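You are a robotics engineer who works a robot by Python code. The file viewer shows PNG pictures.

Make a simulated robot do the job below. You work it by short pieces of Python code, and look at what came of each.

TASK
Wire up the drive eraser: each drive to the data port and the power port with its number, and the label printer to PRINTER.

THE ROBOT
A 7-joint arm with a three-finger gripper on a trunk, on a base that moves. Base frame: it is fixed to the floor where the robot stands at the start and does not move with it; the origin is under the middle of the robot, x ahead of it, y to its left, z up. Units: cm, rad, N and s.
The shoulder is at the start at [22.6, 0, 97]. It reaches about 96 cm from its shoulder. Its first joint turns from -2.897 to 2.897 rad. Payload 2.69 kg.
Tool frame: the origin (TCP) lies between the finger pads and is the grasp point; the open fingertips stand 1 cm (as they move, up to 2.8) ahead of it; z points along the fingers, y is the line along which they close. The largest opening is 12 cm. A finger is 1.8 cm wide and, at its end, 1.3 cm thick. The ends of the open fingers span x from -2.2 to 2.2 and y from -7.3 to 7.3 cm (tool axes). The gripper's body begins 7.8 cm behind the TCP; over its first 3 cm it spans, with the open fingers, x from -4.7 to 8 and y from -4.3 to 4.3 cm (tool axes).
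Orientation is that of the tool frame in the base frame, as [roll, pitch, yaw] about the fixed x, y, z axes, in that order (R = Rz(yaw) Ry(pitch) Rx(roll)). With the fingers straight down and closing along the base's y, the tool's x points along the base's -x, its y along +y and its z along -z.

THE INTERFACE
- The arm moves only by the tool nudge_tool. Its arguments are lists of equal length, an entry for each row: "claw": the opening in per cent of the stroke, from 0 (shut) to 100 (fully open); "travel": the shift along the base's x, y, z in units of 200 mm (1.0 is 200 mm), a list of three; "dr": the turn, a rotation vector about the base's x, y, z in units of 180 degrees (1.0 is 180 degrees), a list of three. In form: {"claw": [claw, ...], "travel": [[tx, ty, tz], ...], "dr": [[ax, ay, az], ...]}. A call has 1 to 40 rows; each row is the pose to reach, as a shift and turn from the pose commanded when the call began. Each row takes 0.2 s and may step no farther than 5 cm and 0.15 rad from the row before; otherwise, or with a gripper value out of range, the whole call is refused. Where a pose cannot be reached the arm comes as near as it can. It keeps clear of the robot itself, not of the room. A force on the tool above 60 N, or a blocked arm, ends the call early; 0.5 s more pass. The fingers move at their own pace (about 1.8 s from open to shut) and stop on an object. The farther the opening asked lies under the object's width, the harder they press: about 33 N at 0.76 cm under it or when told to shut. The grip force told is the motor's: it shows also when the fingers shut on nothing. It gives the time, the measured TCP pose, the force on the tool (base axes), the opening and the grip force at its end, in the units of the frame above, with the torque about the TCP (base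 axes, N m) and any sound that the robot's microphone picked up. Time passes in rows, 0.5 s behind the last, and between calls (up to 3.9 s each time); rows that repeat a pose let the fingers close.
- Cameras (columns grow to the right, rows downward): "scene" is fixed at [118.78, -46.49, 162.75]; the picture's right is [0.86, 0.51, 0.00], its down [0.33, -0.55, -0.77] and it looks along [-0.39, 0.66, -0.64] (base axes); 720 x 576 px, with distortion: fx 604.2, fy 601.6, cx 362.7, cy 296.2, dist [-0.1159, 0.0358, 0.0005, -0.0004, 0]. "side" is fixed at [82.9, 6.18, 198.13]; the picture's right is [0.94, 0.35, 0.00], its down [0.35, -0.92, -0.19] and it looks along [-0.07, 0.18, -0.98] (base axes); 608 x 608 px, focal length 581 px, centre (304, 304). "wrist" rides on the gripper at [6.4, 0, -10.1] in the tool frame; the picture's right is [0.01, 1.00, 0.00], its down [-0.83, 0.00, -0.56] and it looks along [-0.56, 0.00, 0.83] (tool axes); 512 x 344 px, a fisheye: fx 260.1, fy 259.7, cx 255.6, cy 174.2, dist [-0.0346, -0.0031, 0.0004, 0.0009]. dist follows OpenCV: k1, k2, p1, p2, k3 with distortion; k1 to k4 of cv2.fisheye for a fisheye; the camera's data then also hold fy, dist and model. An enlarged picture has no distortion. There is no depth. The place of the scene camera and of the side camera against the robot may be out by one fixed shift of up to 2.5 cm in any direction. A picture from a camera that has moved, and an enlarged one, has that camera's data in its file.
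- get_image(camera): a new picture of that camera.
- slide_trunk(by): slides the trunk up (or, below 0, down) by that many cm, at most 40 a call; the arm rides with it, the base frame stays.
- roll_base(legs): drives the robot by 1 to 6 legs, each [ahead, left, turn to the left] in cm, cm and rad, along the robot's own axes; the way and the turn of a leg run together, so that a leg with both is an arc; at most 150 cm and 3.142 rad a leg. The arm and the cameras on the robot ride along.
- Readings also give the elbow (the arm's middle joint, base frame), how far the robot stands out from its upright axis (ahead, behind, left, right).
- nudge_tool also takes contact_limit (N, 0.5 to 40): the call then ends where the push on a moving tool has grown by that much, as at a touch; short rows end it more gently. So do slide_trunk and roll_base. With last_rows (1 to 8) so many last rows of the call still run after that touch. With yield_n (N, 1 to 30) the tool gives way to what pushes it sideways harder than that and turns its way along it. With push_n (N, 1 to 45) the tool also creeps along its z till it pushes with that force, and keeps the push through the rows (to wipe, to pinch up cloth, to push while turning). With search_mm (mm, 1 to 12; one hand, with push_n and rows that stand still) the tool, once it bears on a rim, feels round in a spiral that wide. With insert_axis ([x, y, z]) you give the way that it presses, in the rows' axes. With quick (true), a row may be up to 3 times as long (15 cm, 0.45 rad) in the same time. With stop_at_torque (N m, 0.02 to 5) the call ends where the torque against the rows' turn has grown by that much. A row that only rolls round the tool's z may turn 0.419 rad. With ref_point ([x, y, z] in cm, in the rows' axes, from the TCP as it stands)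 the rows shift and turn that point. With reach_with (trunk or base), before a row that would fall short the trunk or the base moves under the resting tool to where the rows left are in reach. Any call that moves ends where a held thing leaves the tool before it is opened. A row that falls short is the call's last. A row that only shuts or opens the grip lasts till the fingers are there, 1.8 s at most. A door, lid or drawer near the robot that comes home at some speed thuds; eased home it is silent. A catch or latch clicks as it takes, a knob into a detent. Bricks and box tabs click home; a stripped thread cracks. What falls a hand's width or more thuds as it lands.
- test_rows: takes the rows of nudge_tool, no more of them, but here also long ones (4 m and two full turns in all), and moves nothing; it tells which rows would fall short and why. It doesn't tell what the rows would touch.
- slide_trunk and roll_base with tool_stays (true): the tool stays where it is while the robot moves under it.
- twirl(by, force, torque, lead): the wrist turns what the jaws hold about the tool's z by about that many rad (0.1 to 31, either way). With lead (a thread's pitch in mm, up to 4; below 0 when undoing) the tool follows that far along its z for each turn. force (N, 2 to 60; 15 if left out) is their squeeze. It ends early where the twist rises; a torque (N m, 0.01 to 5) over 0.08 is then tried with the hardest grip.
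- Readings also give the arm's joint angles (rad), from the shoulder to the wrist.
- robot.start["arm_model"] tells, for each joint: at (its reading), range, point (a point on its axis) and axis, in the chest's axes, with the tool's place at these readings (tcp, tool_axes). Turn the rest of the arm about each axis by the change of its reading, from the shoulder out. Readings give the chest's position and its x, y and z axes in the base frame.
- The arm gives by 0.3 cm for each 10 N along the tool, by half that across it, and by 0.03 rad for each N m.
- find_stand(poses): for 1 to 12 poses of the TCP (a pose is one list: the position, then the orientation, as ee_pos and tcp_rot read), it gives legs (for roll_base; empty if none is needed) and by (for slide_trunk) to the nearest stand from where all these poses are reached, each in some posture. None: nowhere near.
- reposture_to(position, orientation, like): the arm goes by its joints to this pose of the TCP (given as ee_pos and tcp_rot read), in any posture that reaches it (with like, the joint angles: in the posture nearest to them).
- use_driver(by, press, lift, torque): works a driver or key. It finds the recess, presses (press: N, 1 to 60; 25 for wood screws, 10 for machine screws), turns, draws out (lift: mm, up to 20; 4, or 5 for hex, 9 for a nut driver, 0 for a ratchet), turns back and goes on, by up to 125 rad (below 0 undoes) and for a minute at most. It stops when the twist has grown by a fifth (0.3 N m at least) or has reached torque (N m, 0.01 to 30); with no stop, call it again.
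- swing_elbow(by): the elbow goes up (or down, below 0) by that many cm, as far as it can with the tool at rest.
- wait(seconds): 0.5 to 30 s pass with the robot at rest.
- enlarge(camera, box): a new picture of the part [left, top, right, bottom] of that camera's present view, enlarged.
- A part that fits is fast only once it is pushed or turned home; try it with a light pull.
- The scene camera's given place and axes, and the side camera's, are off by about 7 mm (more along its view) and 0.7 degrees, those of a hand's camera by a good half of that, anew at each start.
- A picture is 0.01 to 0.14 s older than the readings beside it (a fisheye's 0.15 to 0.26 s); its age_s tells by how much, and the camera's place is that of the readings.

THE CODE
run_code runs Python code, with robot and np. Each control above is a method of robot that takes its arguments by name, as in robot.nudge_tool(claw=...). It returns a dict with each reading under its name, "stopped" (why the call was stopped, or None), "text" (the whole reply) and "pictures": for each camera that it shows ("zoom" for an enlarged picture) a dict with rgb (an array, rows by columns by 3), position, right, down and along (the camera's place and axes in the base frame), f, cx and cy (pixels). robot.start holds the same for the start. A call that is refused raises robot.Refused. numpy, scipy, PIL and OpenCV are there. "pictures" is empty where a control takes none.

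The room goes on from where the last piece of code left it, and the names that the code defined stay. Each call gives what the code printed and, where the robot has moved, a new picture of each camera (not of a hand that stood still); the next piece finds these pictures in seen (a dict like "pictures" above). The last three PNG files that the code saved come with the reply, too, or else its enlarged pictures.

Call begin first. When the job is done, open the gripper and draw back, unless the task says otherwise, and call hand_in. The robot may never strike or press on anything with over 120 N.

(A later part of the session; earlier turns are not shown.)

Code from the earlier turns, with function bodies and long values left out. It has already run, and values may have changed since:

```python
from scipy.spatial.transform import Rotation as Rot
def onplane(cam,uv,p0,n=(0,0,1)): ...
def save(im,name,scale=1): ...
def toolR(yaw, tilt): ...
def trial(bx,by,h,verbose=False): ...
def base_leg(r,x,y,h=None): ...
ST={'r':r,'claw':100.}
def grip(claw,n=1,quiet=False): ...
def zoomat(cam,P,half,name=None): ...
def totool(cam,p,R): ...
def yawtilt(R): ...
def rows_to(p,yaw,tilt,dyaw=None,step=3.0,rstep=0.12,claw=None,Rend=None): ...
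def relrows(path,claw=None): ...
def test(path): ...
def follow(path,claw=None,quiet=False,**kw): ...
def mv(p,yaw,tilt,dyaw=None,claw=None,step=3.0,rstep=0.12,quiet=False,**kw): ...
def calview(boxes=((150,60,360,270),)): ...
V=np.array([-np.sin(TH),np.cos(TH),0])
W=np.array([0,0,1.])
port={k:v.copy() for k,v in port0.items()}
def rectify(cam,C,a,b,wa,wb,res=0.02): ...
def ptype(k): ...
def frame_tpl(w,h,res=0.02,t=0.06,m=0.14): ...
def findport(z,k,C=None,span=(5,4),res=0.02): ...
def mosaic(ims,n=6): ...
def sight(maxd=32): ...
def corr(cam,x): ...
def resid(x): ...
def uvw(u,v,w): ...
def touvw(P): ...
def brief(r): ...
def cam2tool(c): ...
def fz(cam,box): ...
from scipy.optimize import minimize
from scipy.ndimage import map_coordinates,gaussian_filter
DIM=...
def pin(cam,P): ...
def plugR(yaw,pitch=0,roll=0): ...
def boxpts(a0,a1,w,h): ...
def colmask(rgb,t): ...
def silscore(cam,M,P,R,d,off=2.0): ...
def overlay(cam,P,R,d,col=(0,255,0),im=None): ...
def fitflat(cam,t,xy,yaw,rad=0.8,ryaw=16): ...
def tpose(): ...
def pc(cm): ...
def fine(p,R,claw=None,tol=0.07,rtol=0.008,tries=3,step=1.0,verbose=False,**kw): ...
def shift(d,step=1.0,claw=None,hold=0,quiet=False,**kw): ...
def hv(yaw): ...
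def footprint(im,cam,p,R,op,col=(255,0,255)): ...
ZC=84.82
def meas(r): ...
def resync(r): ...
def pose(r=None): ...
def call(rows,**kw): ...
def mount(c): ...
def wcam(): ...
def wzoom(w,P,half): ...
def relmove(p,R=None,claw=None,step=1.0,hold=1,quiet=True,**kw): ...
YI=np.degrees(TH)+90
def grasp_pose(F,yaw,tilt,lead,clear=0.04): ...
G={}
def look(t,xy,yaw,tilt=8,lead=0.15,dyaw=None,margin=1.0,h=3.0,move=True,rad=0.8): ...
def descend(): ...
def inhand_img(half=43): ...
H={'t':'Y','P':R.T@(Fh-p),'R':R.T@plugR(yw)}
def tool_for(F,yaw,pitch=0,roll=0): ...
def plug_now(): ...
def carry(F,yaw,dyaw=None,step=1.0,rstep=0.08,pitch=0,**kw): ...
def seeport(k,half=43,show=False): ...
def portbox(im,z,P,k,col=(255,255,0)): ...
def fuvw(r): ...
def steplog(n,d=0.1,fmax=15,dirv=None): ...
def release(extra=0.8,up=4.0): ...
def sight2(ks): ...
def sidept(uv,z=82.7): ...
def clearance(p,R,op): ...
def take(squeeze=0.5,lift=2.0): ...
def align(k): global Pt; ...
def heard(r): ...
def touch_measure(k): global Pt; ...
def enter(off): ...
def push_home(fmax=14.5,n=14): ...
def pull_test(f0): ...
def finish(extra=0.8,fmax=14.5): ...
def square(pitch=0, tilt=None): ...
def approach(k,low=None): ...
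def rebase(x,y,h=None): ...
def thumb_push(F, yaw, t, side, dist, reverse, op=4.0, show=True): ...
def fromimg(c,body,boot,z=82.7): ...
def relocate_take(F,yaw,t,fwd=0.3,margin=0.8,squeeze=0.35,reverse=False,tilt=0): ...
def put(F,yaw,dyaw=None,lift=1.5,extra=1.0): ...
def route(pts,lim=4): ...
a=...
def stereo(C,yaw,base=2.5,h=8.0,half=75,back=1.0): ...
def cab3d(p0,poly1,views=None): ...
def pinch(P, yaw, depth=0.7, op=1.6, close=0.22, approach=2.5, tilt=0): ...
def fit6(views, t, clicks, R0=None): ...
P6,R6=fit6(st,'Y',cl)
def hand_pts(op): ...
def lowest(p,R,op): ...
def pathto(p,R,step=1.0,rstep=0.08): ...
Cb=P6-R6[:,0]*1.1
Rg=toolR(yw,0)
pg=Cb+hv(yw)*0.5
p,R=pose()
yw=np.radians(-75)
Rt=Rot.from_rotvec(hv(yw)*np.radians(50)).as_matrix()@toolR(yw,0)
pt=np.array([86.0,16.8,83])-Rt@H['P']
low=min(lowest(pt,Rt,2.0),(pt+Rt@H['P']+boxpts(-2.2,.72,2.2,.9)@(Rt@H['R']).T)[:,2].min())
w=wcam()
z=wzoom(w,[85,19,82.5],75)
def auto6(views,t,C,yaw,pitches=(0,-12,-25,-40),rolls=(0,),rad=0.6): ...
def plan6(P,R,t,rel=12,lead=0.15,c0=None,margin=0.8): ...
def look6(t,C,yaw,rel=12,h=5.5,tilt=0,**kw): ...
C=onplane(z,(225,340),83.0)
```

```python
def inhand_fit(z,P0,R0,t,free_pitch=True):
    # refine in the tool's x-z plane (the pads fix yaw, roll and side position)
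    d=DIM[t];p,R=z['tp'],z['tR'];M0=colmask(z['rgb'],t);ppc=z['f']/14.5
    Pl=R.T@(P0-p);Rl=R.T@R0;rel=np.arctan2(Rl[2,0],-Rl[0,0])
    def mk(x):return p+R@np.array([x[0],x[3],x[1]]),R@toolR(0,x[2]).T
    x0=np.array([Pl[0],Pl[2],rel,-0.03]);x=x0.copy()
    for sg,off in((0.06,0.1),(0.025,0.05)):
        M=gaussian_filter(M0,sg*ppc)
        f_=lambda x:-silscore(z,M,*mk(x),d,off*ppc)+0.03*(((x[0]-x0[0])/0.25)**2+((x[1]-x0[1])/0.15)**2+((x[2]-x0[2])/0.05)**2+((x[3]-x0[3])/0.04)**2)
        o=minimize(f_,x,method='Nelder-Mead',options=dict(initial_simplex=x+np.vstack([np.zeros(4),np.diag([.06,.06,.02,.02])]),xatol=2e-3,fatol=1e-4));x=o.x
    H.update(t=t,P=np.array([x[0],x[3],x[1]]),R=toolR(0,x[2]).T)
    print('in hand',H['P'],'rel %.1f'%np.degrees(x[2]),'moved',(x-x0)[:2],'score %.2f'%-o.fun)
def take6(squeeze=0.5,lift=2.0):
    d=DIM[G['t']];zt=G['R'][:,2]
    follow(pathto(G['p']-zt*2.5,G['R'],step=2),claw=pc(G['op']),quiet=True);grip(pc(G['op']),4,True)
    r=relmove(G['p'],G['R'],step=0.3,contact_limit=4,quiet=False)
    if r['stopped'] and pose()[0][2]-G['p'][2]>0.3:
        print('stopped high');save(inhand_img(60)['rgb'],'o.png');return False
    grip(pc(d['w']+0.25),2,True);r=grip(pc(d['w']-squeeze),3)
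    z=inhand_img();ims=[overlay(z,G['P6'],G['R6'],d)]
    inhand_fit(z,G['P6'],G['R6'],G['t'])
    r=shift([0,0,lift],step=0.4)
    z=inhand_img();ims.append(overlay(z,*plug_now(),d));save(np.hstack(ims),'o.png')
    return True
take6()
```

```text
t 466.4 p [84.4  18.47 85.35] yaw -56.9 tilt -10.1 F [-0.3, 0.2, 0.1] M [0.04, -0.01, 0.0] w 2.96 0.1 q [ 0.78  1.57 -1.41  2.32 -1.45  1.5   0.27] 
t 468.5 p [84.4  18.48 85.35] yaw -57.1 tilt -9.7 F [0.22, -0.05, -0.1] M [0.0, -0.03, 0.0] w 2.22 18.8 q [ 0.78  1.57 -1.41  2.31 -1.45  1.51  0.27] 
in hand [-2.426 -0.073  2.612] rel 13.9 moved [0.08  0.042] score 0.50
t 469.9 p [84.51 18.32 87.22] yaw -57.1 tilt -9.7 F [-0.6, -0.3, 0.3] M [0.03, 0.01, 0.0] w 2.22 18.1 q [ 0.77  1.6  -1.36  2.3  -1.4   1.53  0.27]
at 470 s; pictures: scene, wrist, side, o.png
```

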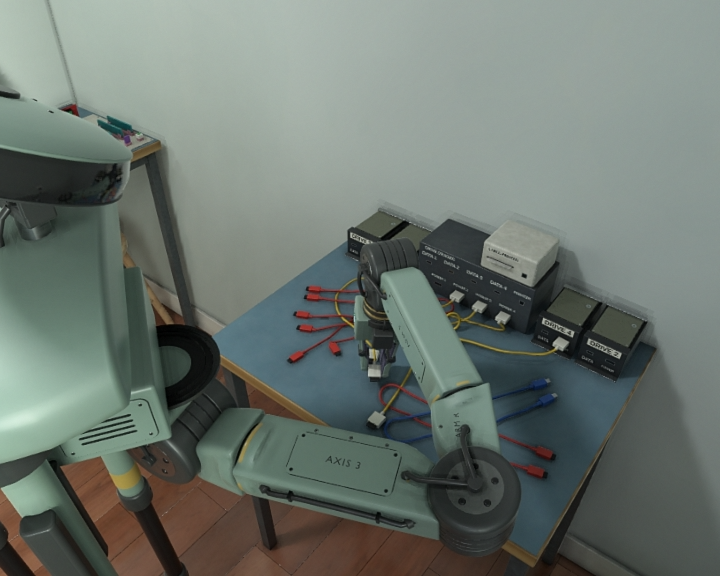

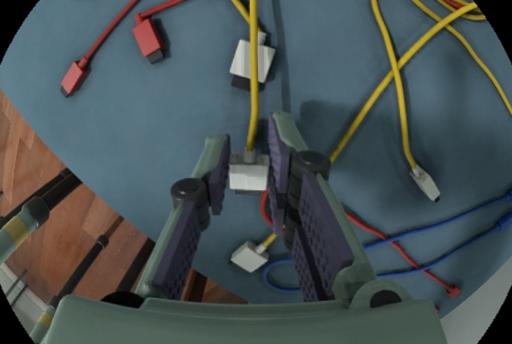

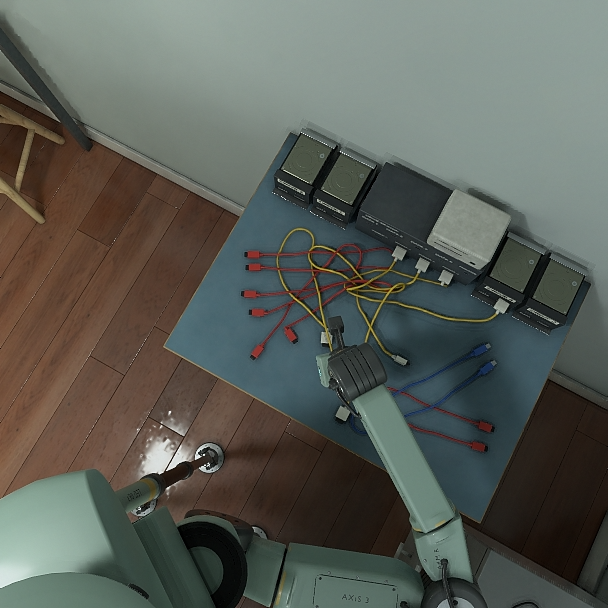

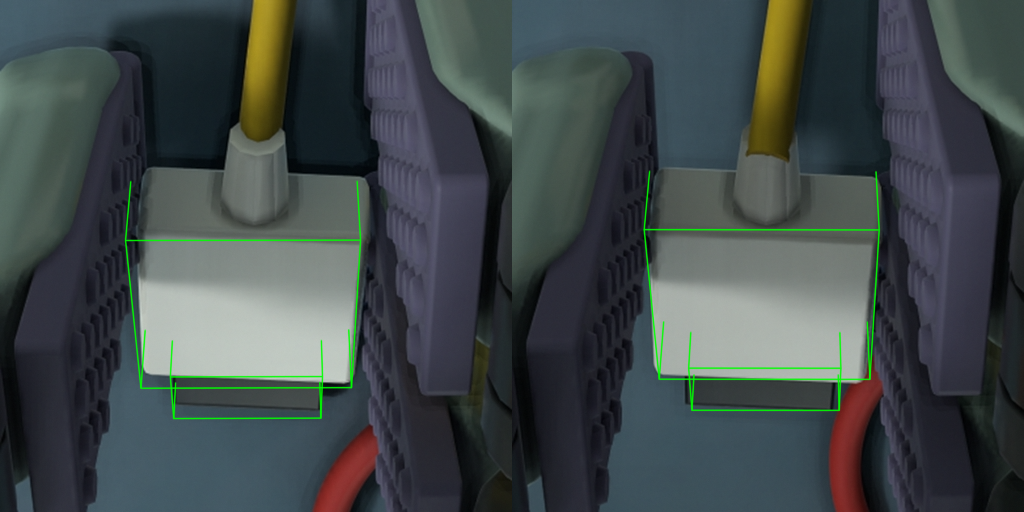

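```python
def refit(z=None,sig=(0.2,0.05,0.12,0.05,0.05,0.05),show='o2.png'):
    z=inhand_img() if z is None else z
    t=H['t'];d=DIM[t];p,R=z['tp'],z['tR'];M0=colmask(z['rgb'],t);ppc=z['f']/14.5
    P0,R0=H['P'].copy(),H['R'].copy();sig=np.array(sig)
    def loc(x):return P0+x[:3],R0@plugR(x[3],x[4],x[5])
    def mk(x):a_,b_=loc(x);return p+R@a_,R@b_
    x=np.zeros(6)
    for sg,off in((0.05,0.09),(0.02,0.04)):
        M=gaussian_filter(M0,sg*ppc)
        f_=lambda x:-silscore(z,M,*mk(x),d,off*ppc)+0.015*np.sum((x/sig)**2)
        for rep in range(2):
            o=minimize(f_,x,method='Nelder-Mead',options=dict(initial_simplex=x+np.vstack([np.zeros(6),np.diag(sig*0.4)]),xatol=1e-3,fatol=1e-4));x=o.x
    H['P'],H['R']=loc(x)
    print('refit',H['P'],'moved',x[:3],'ypr',np.degrees(x[3:]),'score %.2f'%-o.fun)
    im=overlay(z,*mk(x),d)
    if show:save(im,show)
    return im
refit()
ok=route([([84,19,91],-50),([79,28,99],10),([75,41,99],70),([74,44,95],YI),(port['d1P']-V*3.5+W*3,YI),(port['d1P']-V*3.0,YI)])
refit(show='o.png')
```

```text
refit [-2.457 -0.105  2.648] moved [-0.031 -0.033  0.036] ypr [-1.367  0.396  1.991] score 0.62
t 473.1 p [82.26 21.28 93.06] yaw -48.7 tilt 13.2 F [-0.4, 0.5, -1.0] M [0.0, 0.01, -0.02] w 2.22 18.3 q [ 0.4   1.88 -1.42  1.99 -1.15  1.8   0.19] 
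t 478.2 p [ 75.97  27.49 101.09] yaw 11.3 tilt 13.8 F [-1.0, 1.0, 0.1] M [0.02, -0.06, -0.01] w 2.22 19.0 q [ 0.17  1.98 -1.32  1.83 -1.25  1.89 -0.76] 
t 483.2 p [ 74.    38.35 101.06] yaw 71.2 tilt 13.4 F [0.4, 0.5, -1.0] M [0.01, -0.01, 0.01] w 2.22 18.4 q [ 0.05  1.87 -1.32  1.61 -1.49  1.76 -1.93] 
t 485.7 p [73.37 41.1  96.83] yaw 83.6 tilt 13.6 F [0.4, 0.5, 0.0] M [0.01, 0.02, -0.02] w 2.22 18.5 q [ 0.03  1.8  -1.37  1.58 -1.56  1.66 -2.16] 
t 489.1 p [74.14 40.34 89.75] yaw 83.6 tilt 13.6 F [-0.6, -0.7, 0.3] M [0.03, -0.04, -0.02] w 2.22 18.8 q [ 0.08  1.7  -1.45  1.68 -1.65  1.58 -2.12] 
t 490.8 p [74.43 40.74 86.86] yaw 83.3 tilt 13.4 F [0.3, -0.1, -0.2] M [-0.01, 0.0, 0.03] w 2.22 18.2 q [ 0.07  1.67 -1.49  1.68 -1.69  1.55 -2.12] 
refit [-2.534 -0.133  2.752] moved [-0.077 -0.027  0.105] ypr [-1.022  1.012  0.594] score 0.74
at 491 s; pictures: scene, wrist, side, o2.png, o.png
```

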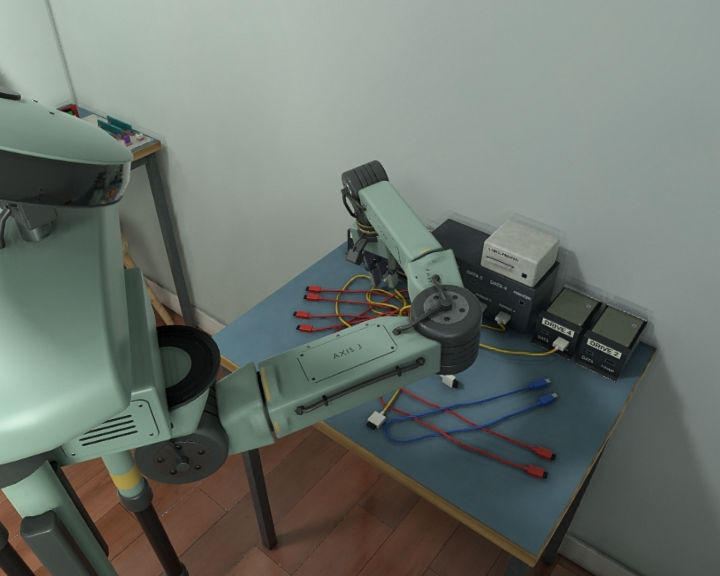

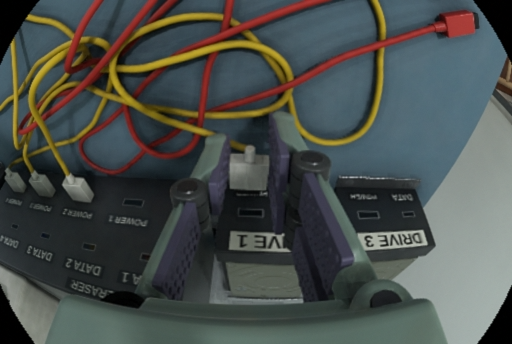

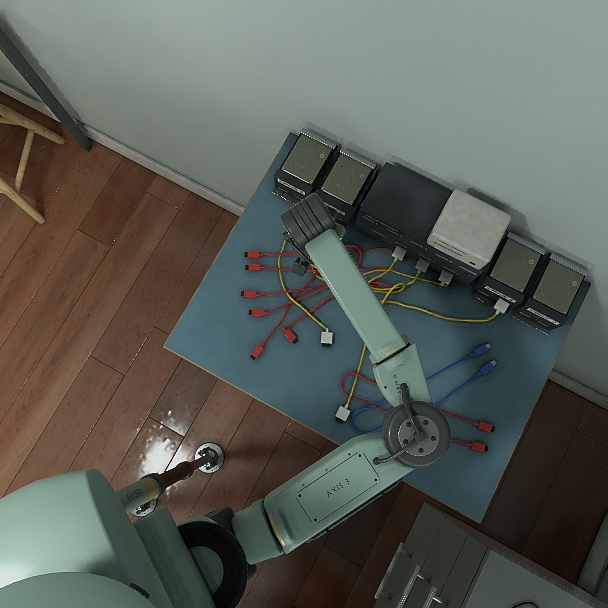

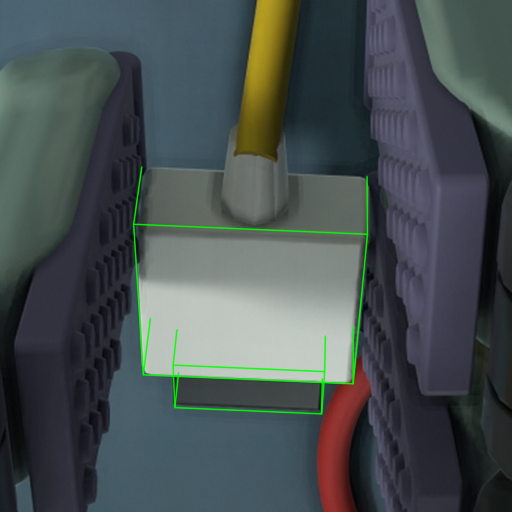

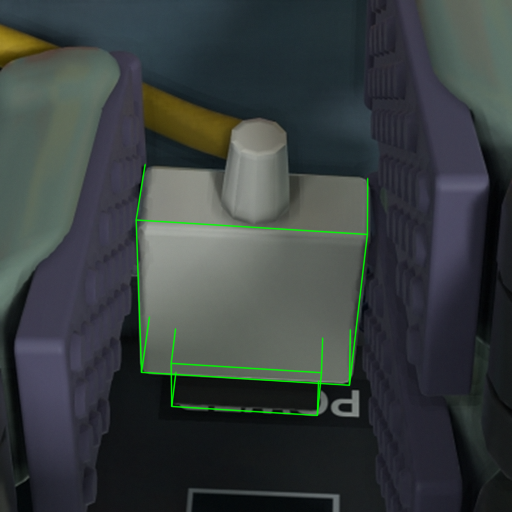

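```python
H['R']=H['R']@plugR(np.radians(0.6),np.radians(-1.0),np.radians(-0.4));H['P']=np.array([-2.47,-0.115,2.68])
approach('d1P')
```

```text
port d1P seen at [67.848 56.801 84.828] diff [-0.085  0.     0.039] score 0.89 (1.04, 1)
t 494.5 p [74.43 43.13 86.18] yaw 83.5 tilt 13.5 F [0.3, -2.0, 0.1] M [-0.08, 0.01, 0.03] w 2.22 18.6 q [ 0.03  1.66 -1.51  1.59 -1.7   1.53 -2.17] STOP: stopped in row 9: the force on the tool changed by as much as was asked; the commanded pose now lies on the row's line, as far along as the tool got
touch: tip [67.814 56.871 84.141] port-tip [0.027 0.    0.746] port-stored [-0.092  0.07   0.097] score 0.87 F [ 0.18  -1.631  0.06 ]
t 498.3 p [74.49 43.34 86.92] yaw 83.4 tilt 13.5 F [-0.4, 1.1, 0.2] M [0.0, -0.01, 0.05] w 2.22 18.5 q [ 0.03  1.67 -1.5   1.58 -1.69  1.54 -2.18] STOP: stopped in row 6: the force on the tool changed by as much as was asked; the commanded pose now lies on the row's line, as far along as the tool got
gap [-0.001 -0.543 -0.001] F [-0.292  0.777 -0.77 ]
at 499 s; pictures: scene, wrist, side, o.png
```

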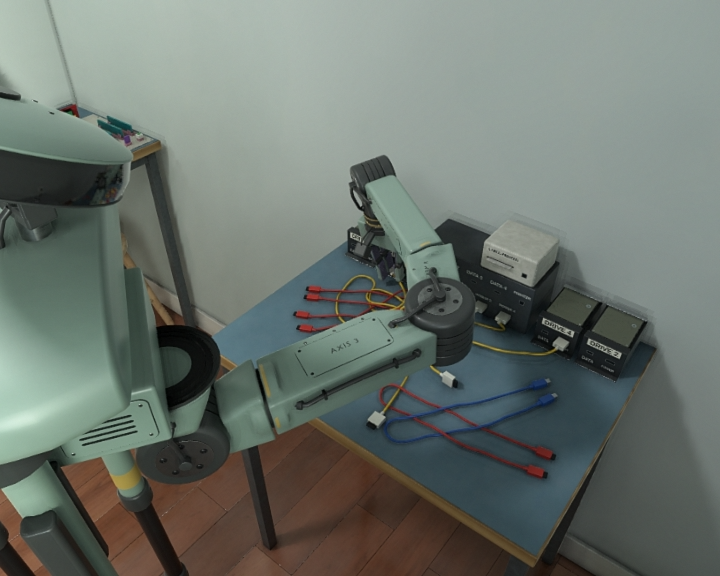

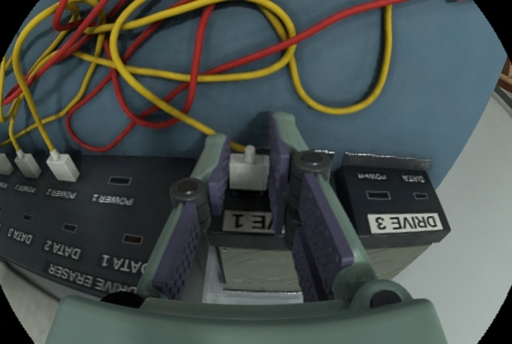

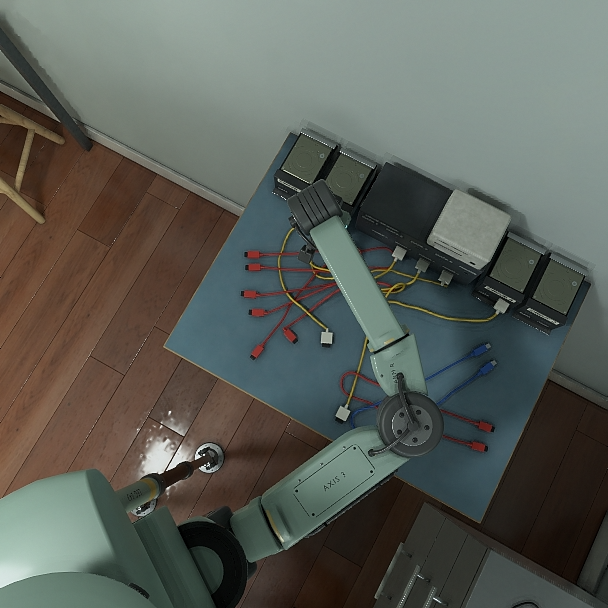

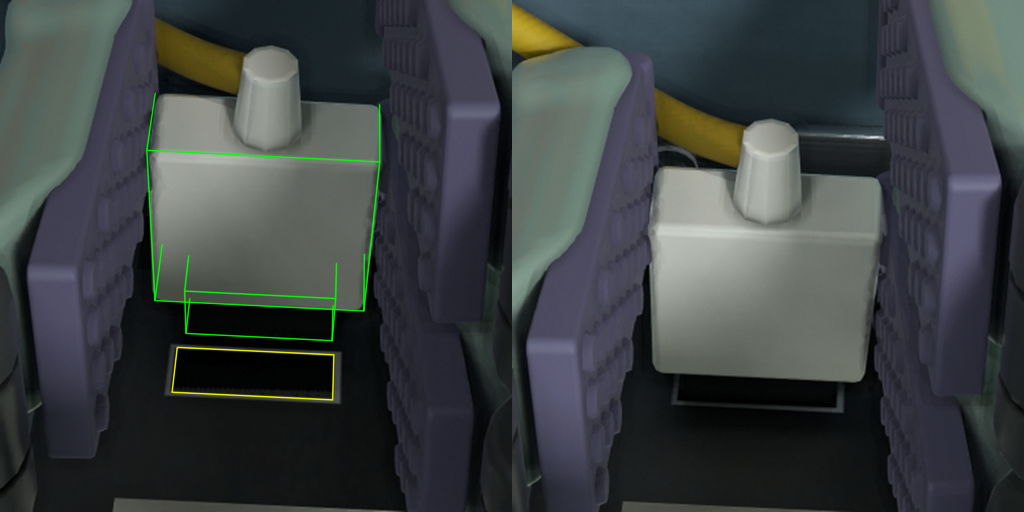

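```python
def overview(box=(215,200,435,420)):
    global a
    p,R=pose()
    if p[2]<95:mv([p[0],min(p[1],38),96],np.degrees(yawtilt(R)[0]),5,quiet=True)
    mv([108,26,97],20,5,claw=50,quiet=True,dyaw=unwrap_to(20))
    a=fz('side',box);save(a['rgb'],'ov.png',1.5)
def unwrap_to(yaw):
    # choose the turning direction that keeps joint 7 inside its range
    y0=np.degrees(yawtilt(pose()[1])[0]);q7=ST['r']['joint angles'][6]
    c=[(yaw-y0+180)%360-180+k*360 for k in(-1,0,1)]
    return min(c,key=lambda d:abs(q7-np.radians(d)))
if finish():overview()
```

```text
0 gap [-0.02  -0.508  0.015] F [ 0.559 -3.527 -0.59 ] 2.22 19.0 []
  1 gap [-0.03  -0.474  0.009] F [ 1.65  -5.534 -0.27 ] 2.22 19.0 []
  2 gap [-0.089 -0.501  0.035] F [-0.152 -7.364 -1.04 ] 2.22 18.4 []
  3 gap [-0.04  -0.341 -0.114] F [-0.034 -8.842  0.   ] 2.22 19.3 []
  4 gap [-0.01  -0.156 -0.062] F [ 0.017 -9.562  0.66 ] 2.22 18.6 []
  5 gap [-0.166  0.106 -0.054] F [-0.232 -9.082 -0.35 ] 2.22 18.9 ['heard: snap']
  6 gap [0.049 0.056 0.006] F [ -0.007 -10.464  -0.48 ] 2.22 18.4 []
  7 gap [ 0.067  0.109 -0.033] F [  1.899 -13.871  -0.42 ] 2.22 18.7 []
  8 gap [ 0.006  0.192 -0.15 ] F [  1.658 -17.672  -0.69 ] 2.19 18.4 []
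pull [ 0.082  3.496 -2.78 ] gap [ 0.006  0.183 -0.131] []
t 510.8 p [74.57 43.04 91.13] yaw 83.5 tilt 13.3 F [0.1, 0.6, -0.3] M [0.01, -0.04, -0.02] w 3.0 0.1 q [ 0.02  1.73 -1.46  1.56 -1.63  1.58 -2.19]
at 515 s; pictures: scene, wrist, side, o.png, ov.png
```

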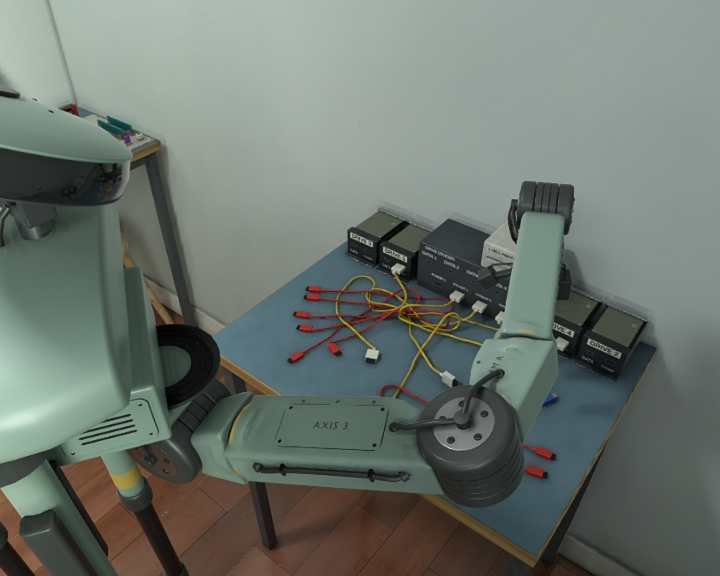

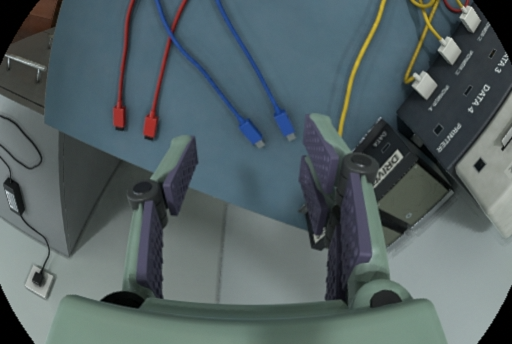

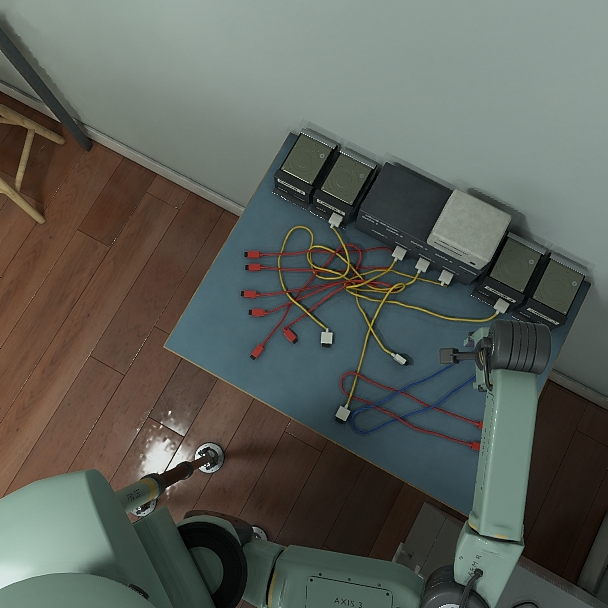

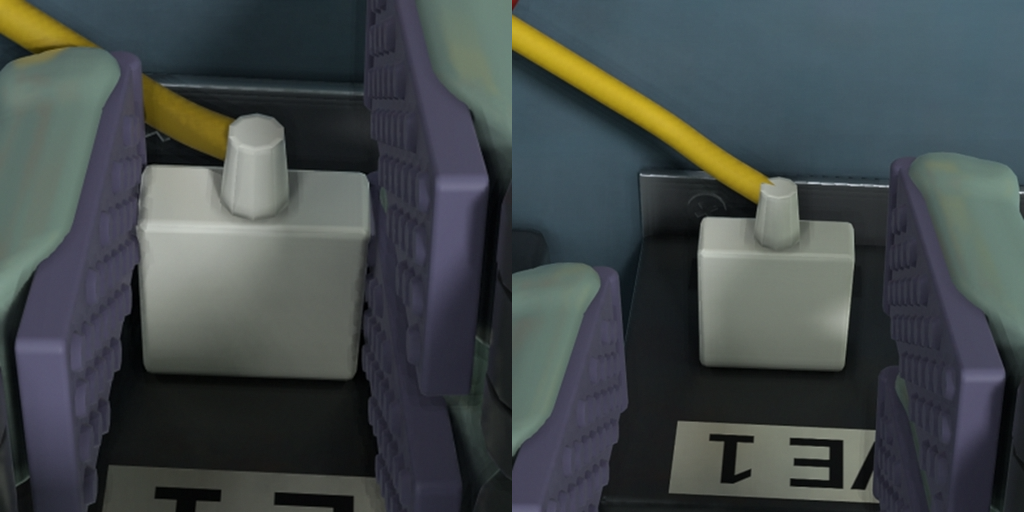

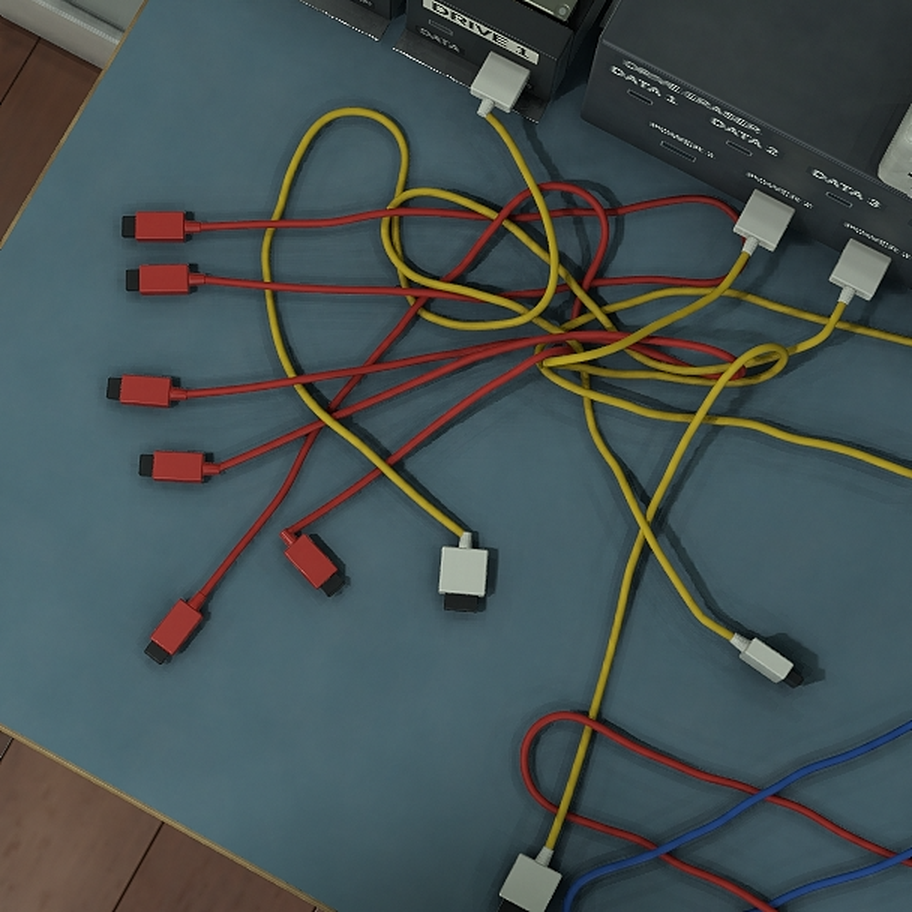

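```python
c0,y0=fromimg(a,(463/1.5,570/1.5),(465/1.5,538/1.5));print(c0,y0)
mv(c0+[0,0,11],y0,8,quiet=True)
look('Y',c0,y0,tilt=8,lead=0.2,margin=0.8)
```

```text
[81.461 22.755 82.7  ] -73.58516918993404
plug [81.7   21.805 82.38 ] yaw -74.3 score 0.70 q [ 0.39  1.88 -1.56  1.97 -1.2   1.58  0.58]
at 520 s; pictures: scene, wrist, side, o.png
```

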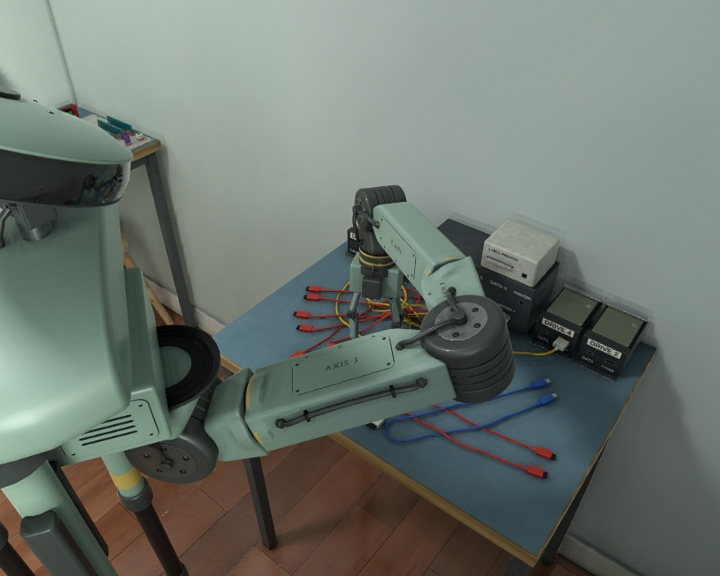

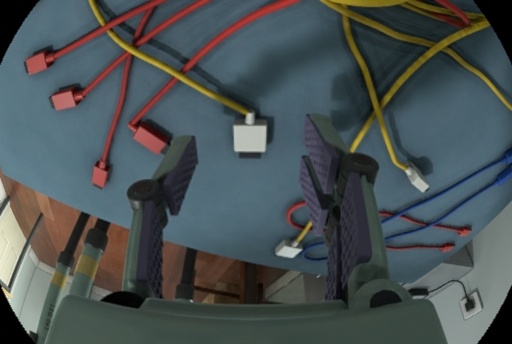

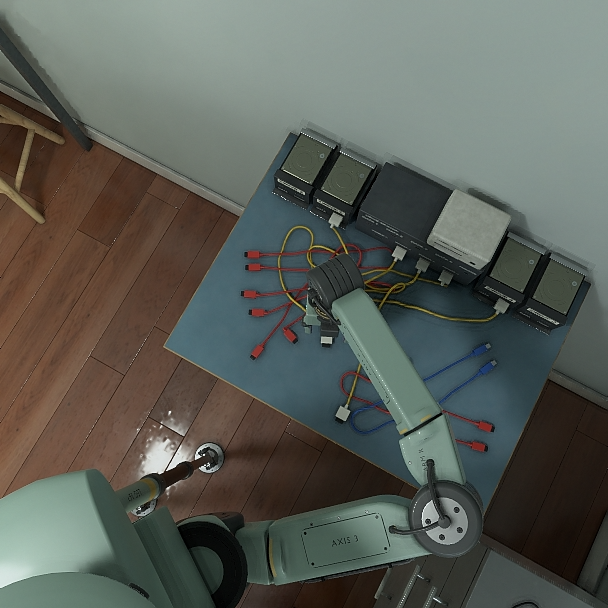

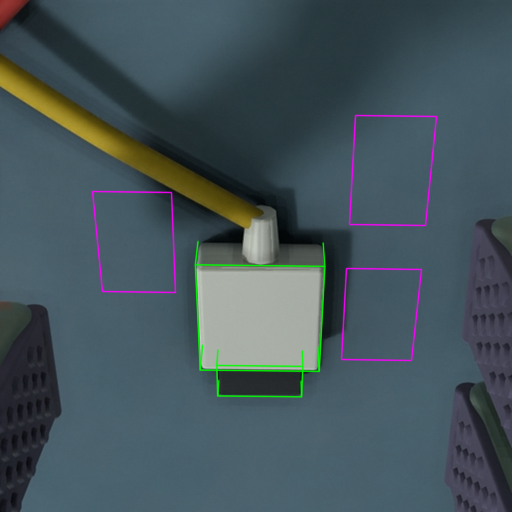

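```python
G['p']=G['p']+hv(G['yaw'])*0.06
if take():
    square(0)
    ok=route([([75,16,86.5],-85),([64,14,86],-115),([54,17,85.5],-135)],lim=3)
    b=fz('side',(170,190,390,410))
```

```text
second look [ 0.113 -0.01   0.   ] -0.0 0.77
t 523.8 p [81.03 24.35 85.07] yaw -74.1 tilt 8.0 F [0.2, 0.2, 0.7] M [-0.01, 0.0, -0.04] w 3.02 0.1 q [ 0.38  1.85 -1.61  1.98 -1.25  1.54  0.6 ] 
t 525.8 p [81.02 24.35 85.09] yaw -74.1 tilt 8.0 F [-0.06, 0.03, 0.24] M [-0.02, -0.04, 0.01] w 2.2 18.7 q [ 0.38  1.85 -1.61  1.98 -1.25  1.54  0.6 ] 
in hand [-2.317 -0.052  3.064] yaw off 0.2 score 0.57
t 527.2 p [80.99 24.46 87.23] yaw -74.1 tilt 8.0 F [-0.1, -0.6, -1.4] M [0.0, -0.01, 0.01] w 2.2 19.3 q [ 0.38  1.87 -1.58  1.97 -1.22  1.57  0.59] 
t 531.0 p [74.73 18.78 89.16] yaw -84.9 tilt 7.8 F [1.1, -0.2, -0.1] M [0.02, 0.02, -0.03] w 2.2 19.1 q [ 0.36  1.87 -1.47  2.15 -1.15  1.57  1.  ] 
t 535.4 p [65.3  16.42 88.89] yaw -115.0 tilt 7.8 F [0.1, 0.9, 0.1] M [0.02, 0.0, -0.01] w 2.2 18.9 q [ 0.17  1.91 -1.48  2.19 -1.1   1.43  1.74] 
t 539.8 p [55.9  18.75 88.24] yaw -135.4 tilt 8.2 F [-0.2, 0.2, -0.6] M [-0.01, -0.03, 0.02] w 2.2 19.4 q [-0.09  1.88 -1.54  2.05 -1.16  1.37  2.2 ]
at 540 s; pictures: scene, wrist, side, o.png
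```

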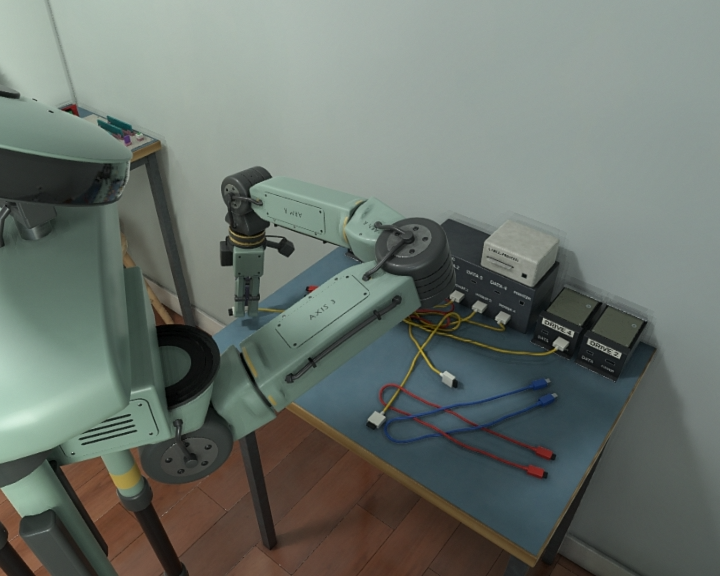

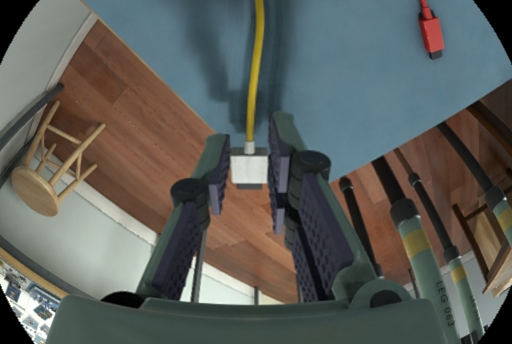

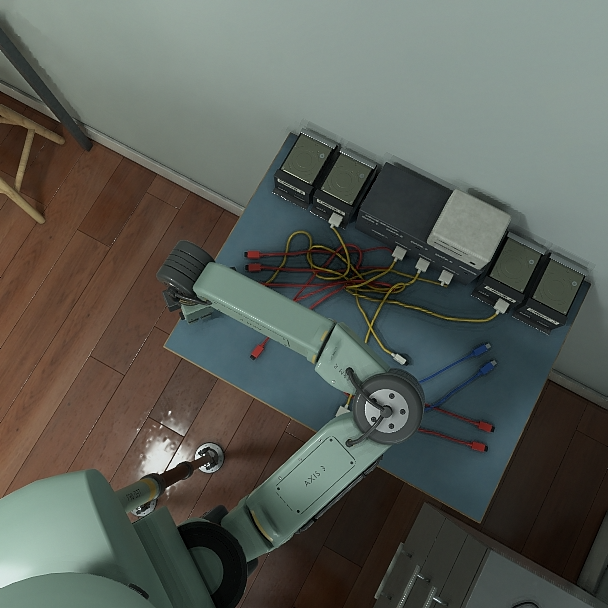

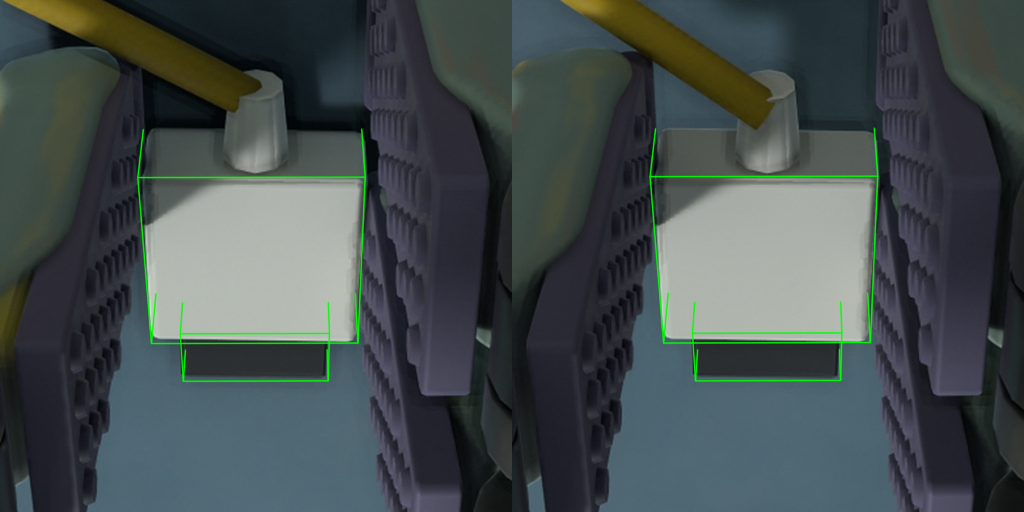

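```python
ok=route([([48,22,85.5],-140),([43,29,86.5],-140)],lim=3)
b=fz('side',(170,190,370,390));save(b['rgb'],'b.png',1.3)
```

```text
t 543.4 p [50.17 23.87 88.12] yaw -139.5 tilt 8.3 F [0.6, 0.1, 0.0] M [-0.04, 0.0, -0.04] w 2.2 18.9 q [-0.29  1.88 -1.61  1.8  -1.16  1.38  2.22] 
t 547.2 p [45.05 30.61 89.13] yaw -140.0 tilt 7.7 F [0.2, 0.0, -0.4] M [-0.04, 0.0, -0.01] w 2.2 19.6 q [-0.49  1.85 -1.65  1.45 -1.17  1.45  2.09]
at 547 s; pictures: scene, wrist, side, b.png
```

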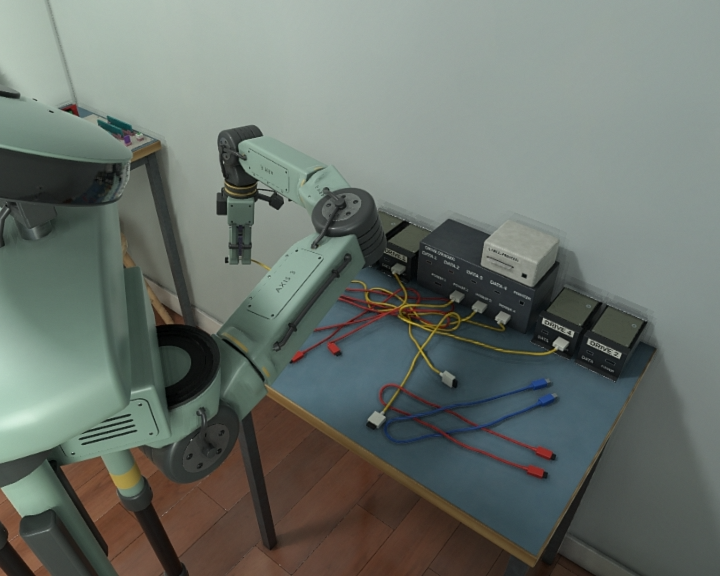

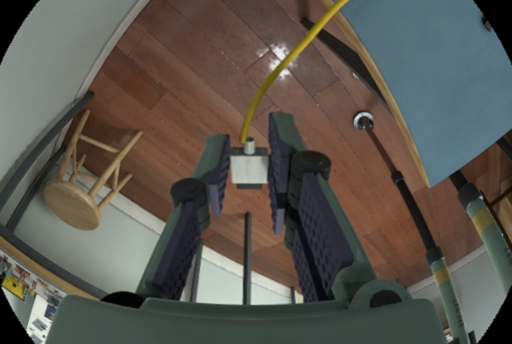

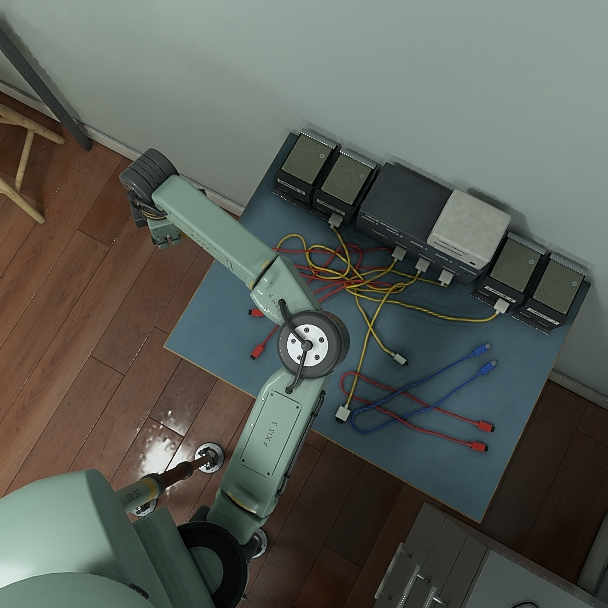

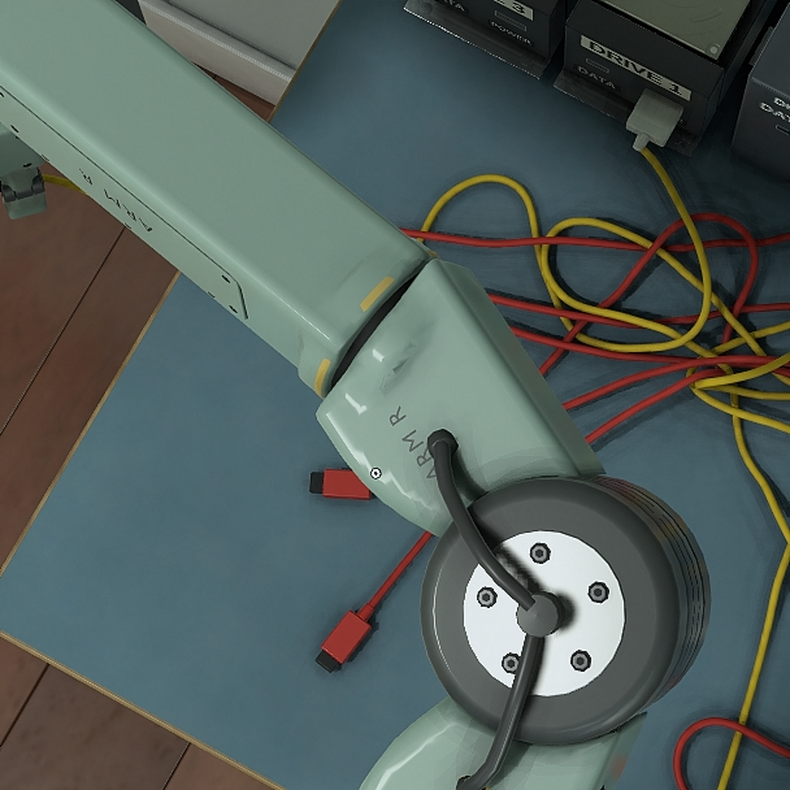

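```python
z=mount(robot.enlarge(camera='wrist',box=[0,0,512,344])['pictures']['zoom']);save(z['rgb'],'w.png',1.5)
r=robot.swing_elbow(by=-12);resync(r);brief(r);print(r['elbow'])
b=fz('side',(170,190,370,390));save(b['rgb'],'b.png',1.3)
```

```text
t 548.6 p [45.11 30.66 89.24] yaw -140.0 tilt 7.7 F [-0.1, 0.0, 0.3] M [0.02, 0.0, -0.01] w 2.2 19.5 q [-0.55  1.49 -1.22  1.45 -1.58  1.83  2.16] 
[79.14, 18.8, 101.15]
at 549 s; pictures: scene, wrist, side, w.png, b.png
```

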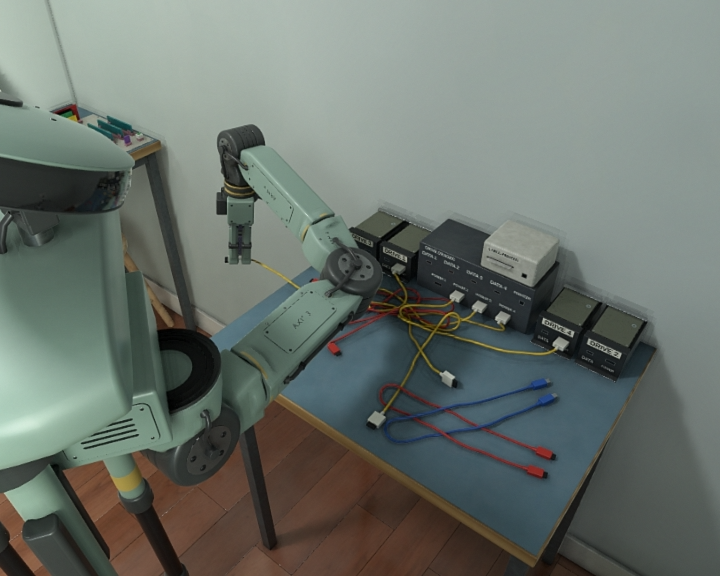

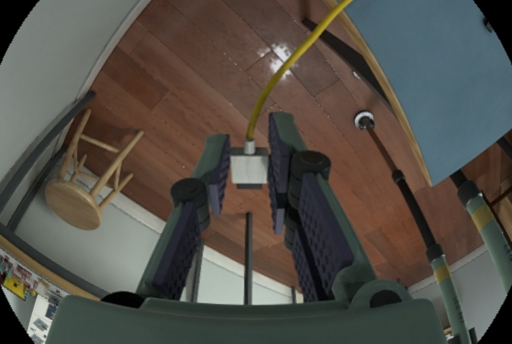

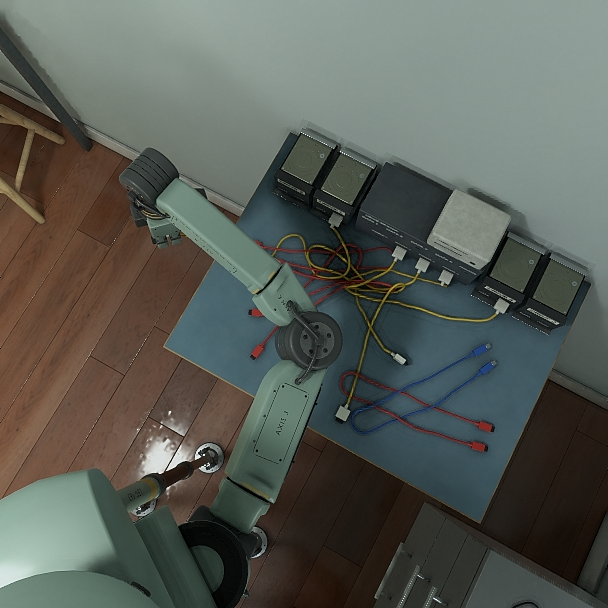

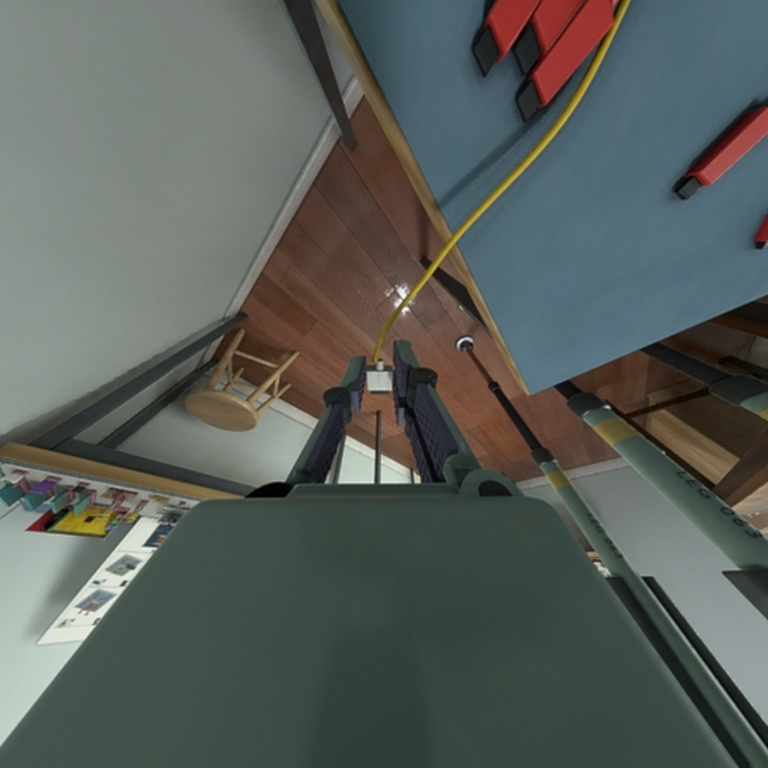

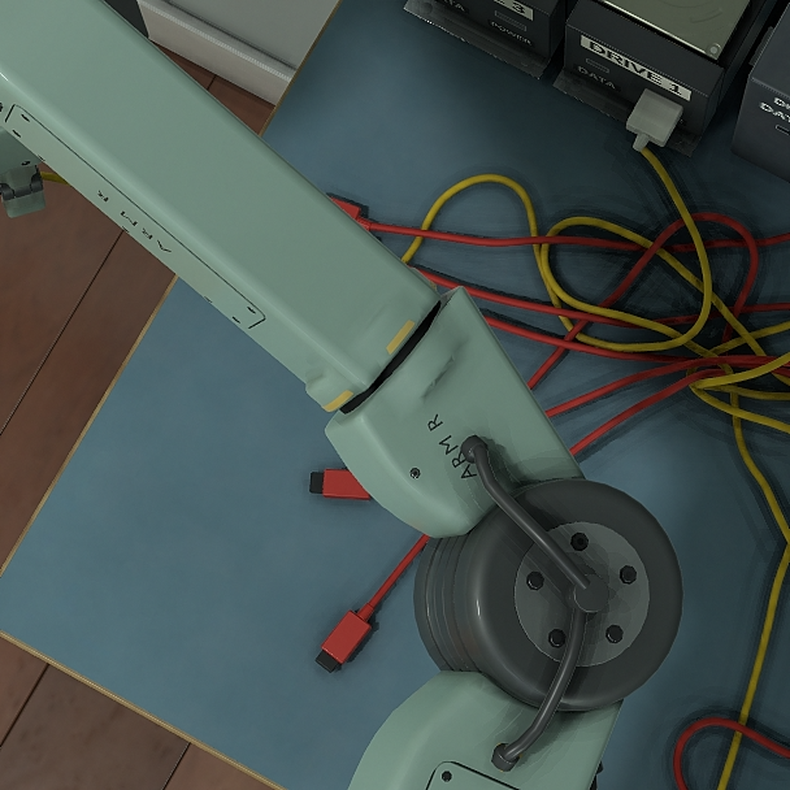

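```python
r=robot.swing_elbow(by=11);resync(r)
def wide(name='w.png'):
    z=mount(robot.enlarge(camera='wrist',box=[0,0,512,344])['pictures']['zoom']);save(z['rgb'],name,1.5);return z
ok=route([([43,28,93],-140),([40,27,96],-140)],lim=2.5)
z=wide()
```

```text
t 552.9 p [44.96 29.6  95.67] yaw -140.0 tilt 7.7 F [0.5, 0.7, 0.5] M [0.01, 0.0, -0.03] w 2.2 18.6 q [-0.5   1.91 -1.54  1.41 -1.12  1.59  2.11] 
t 555.1 p [42.25 28.74 98.74] yaw -140.1 tilt 8.4 F [-1.2, 0.3, -0.5] M [-0.01, -0.05, 0.01] w 2.2 18.8 q [-0.58  1.95 -1.52  1.33 -1.09  1.63  2.13]
at 555 s; pictures: scene, wrist, side, w.png
```

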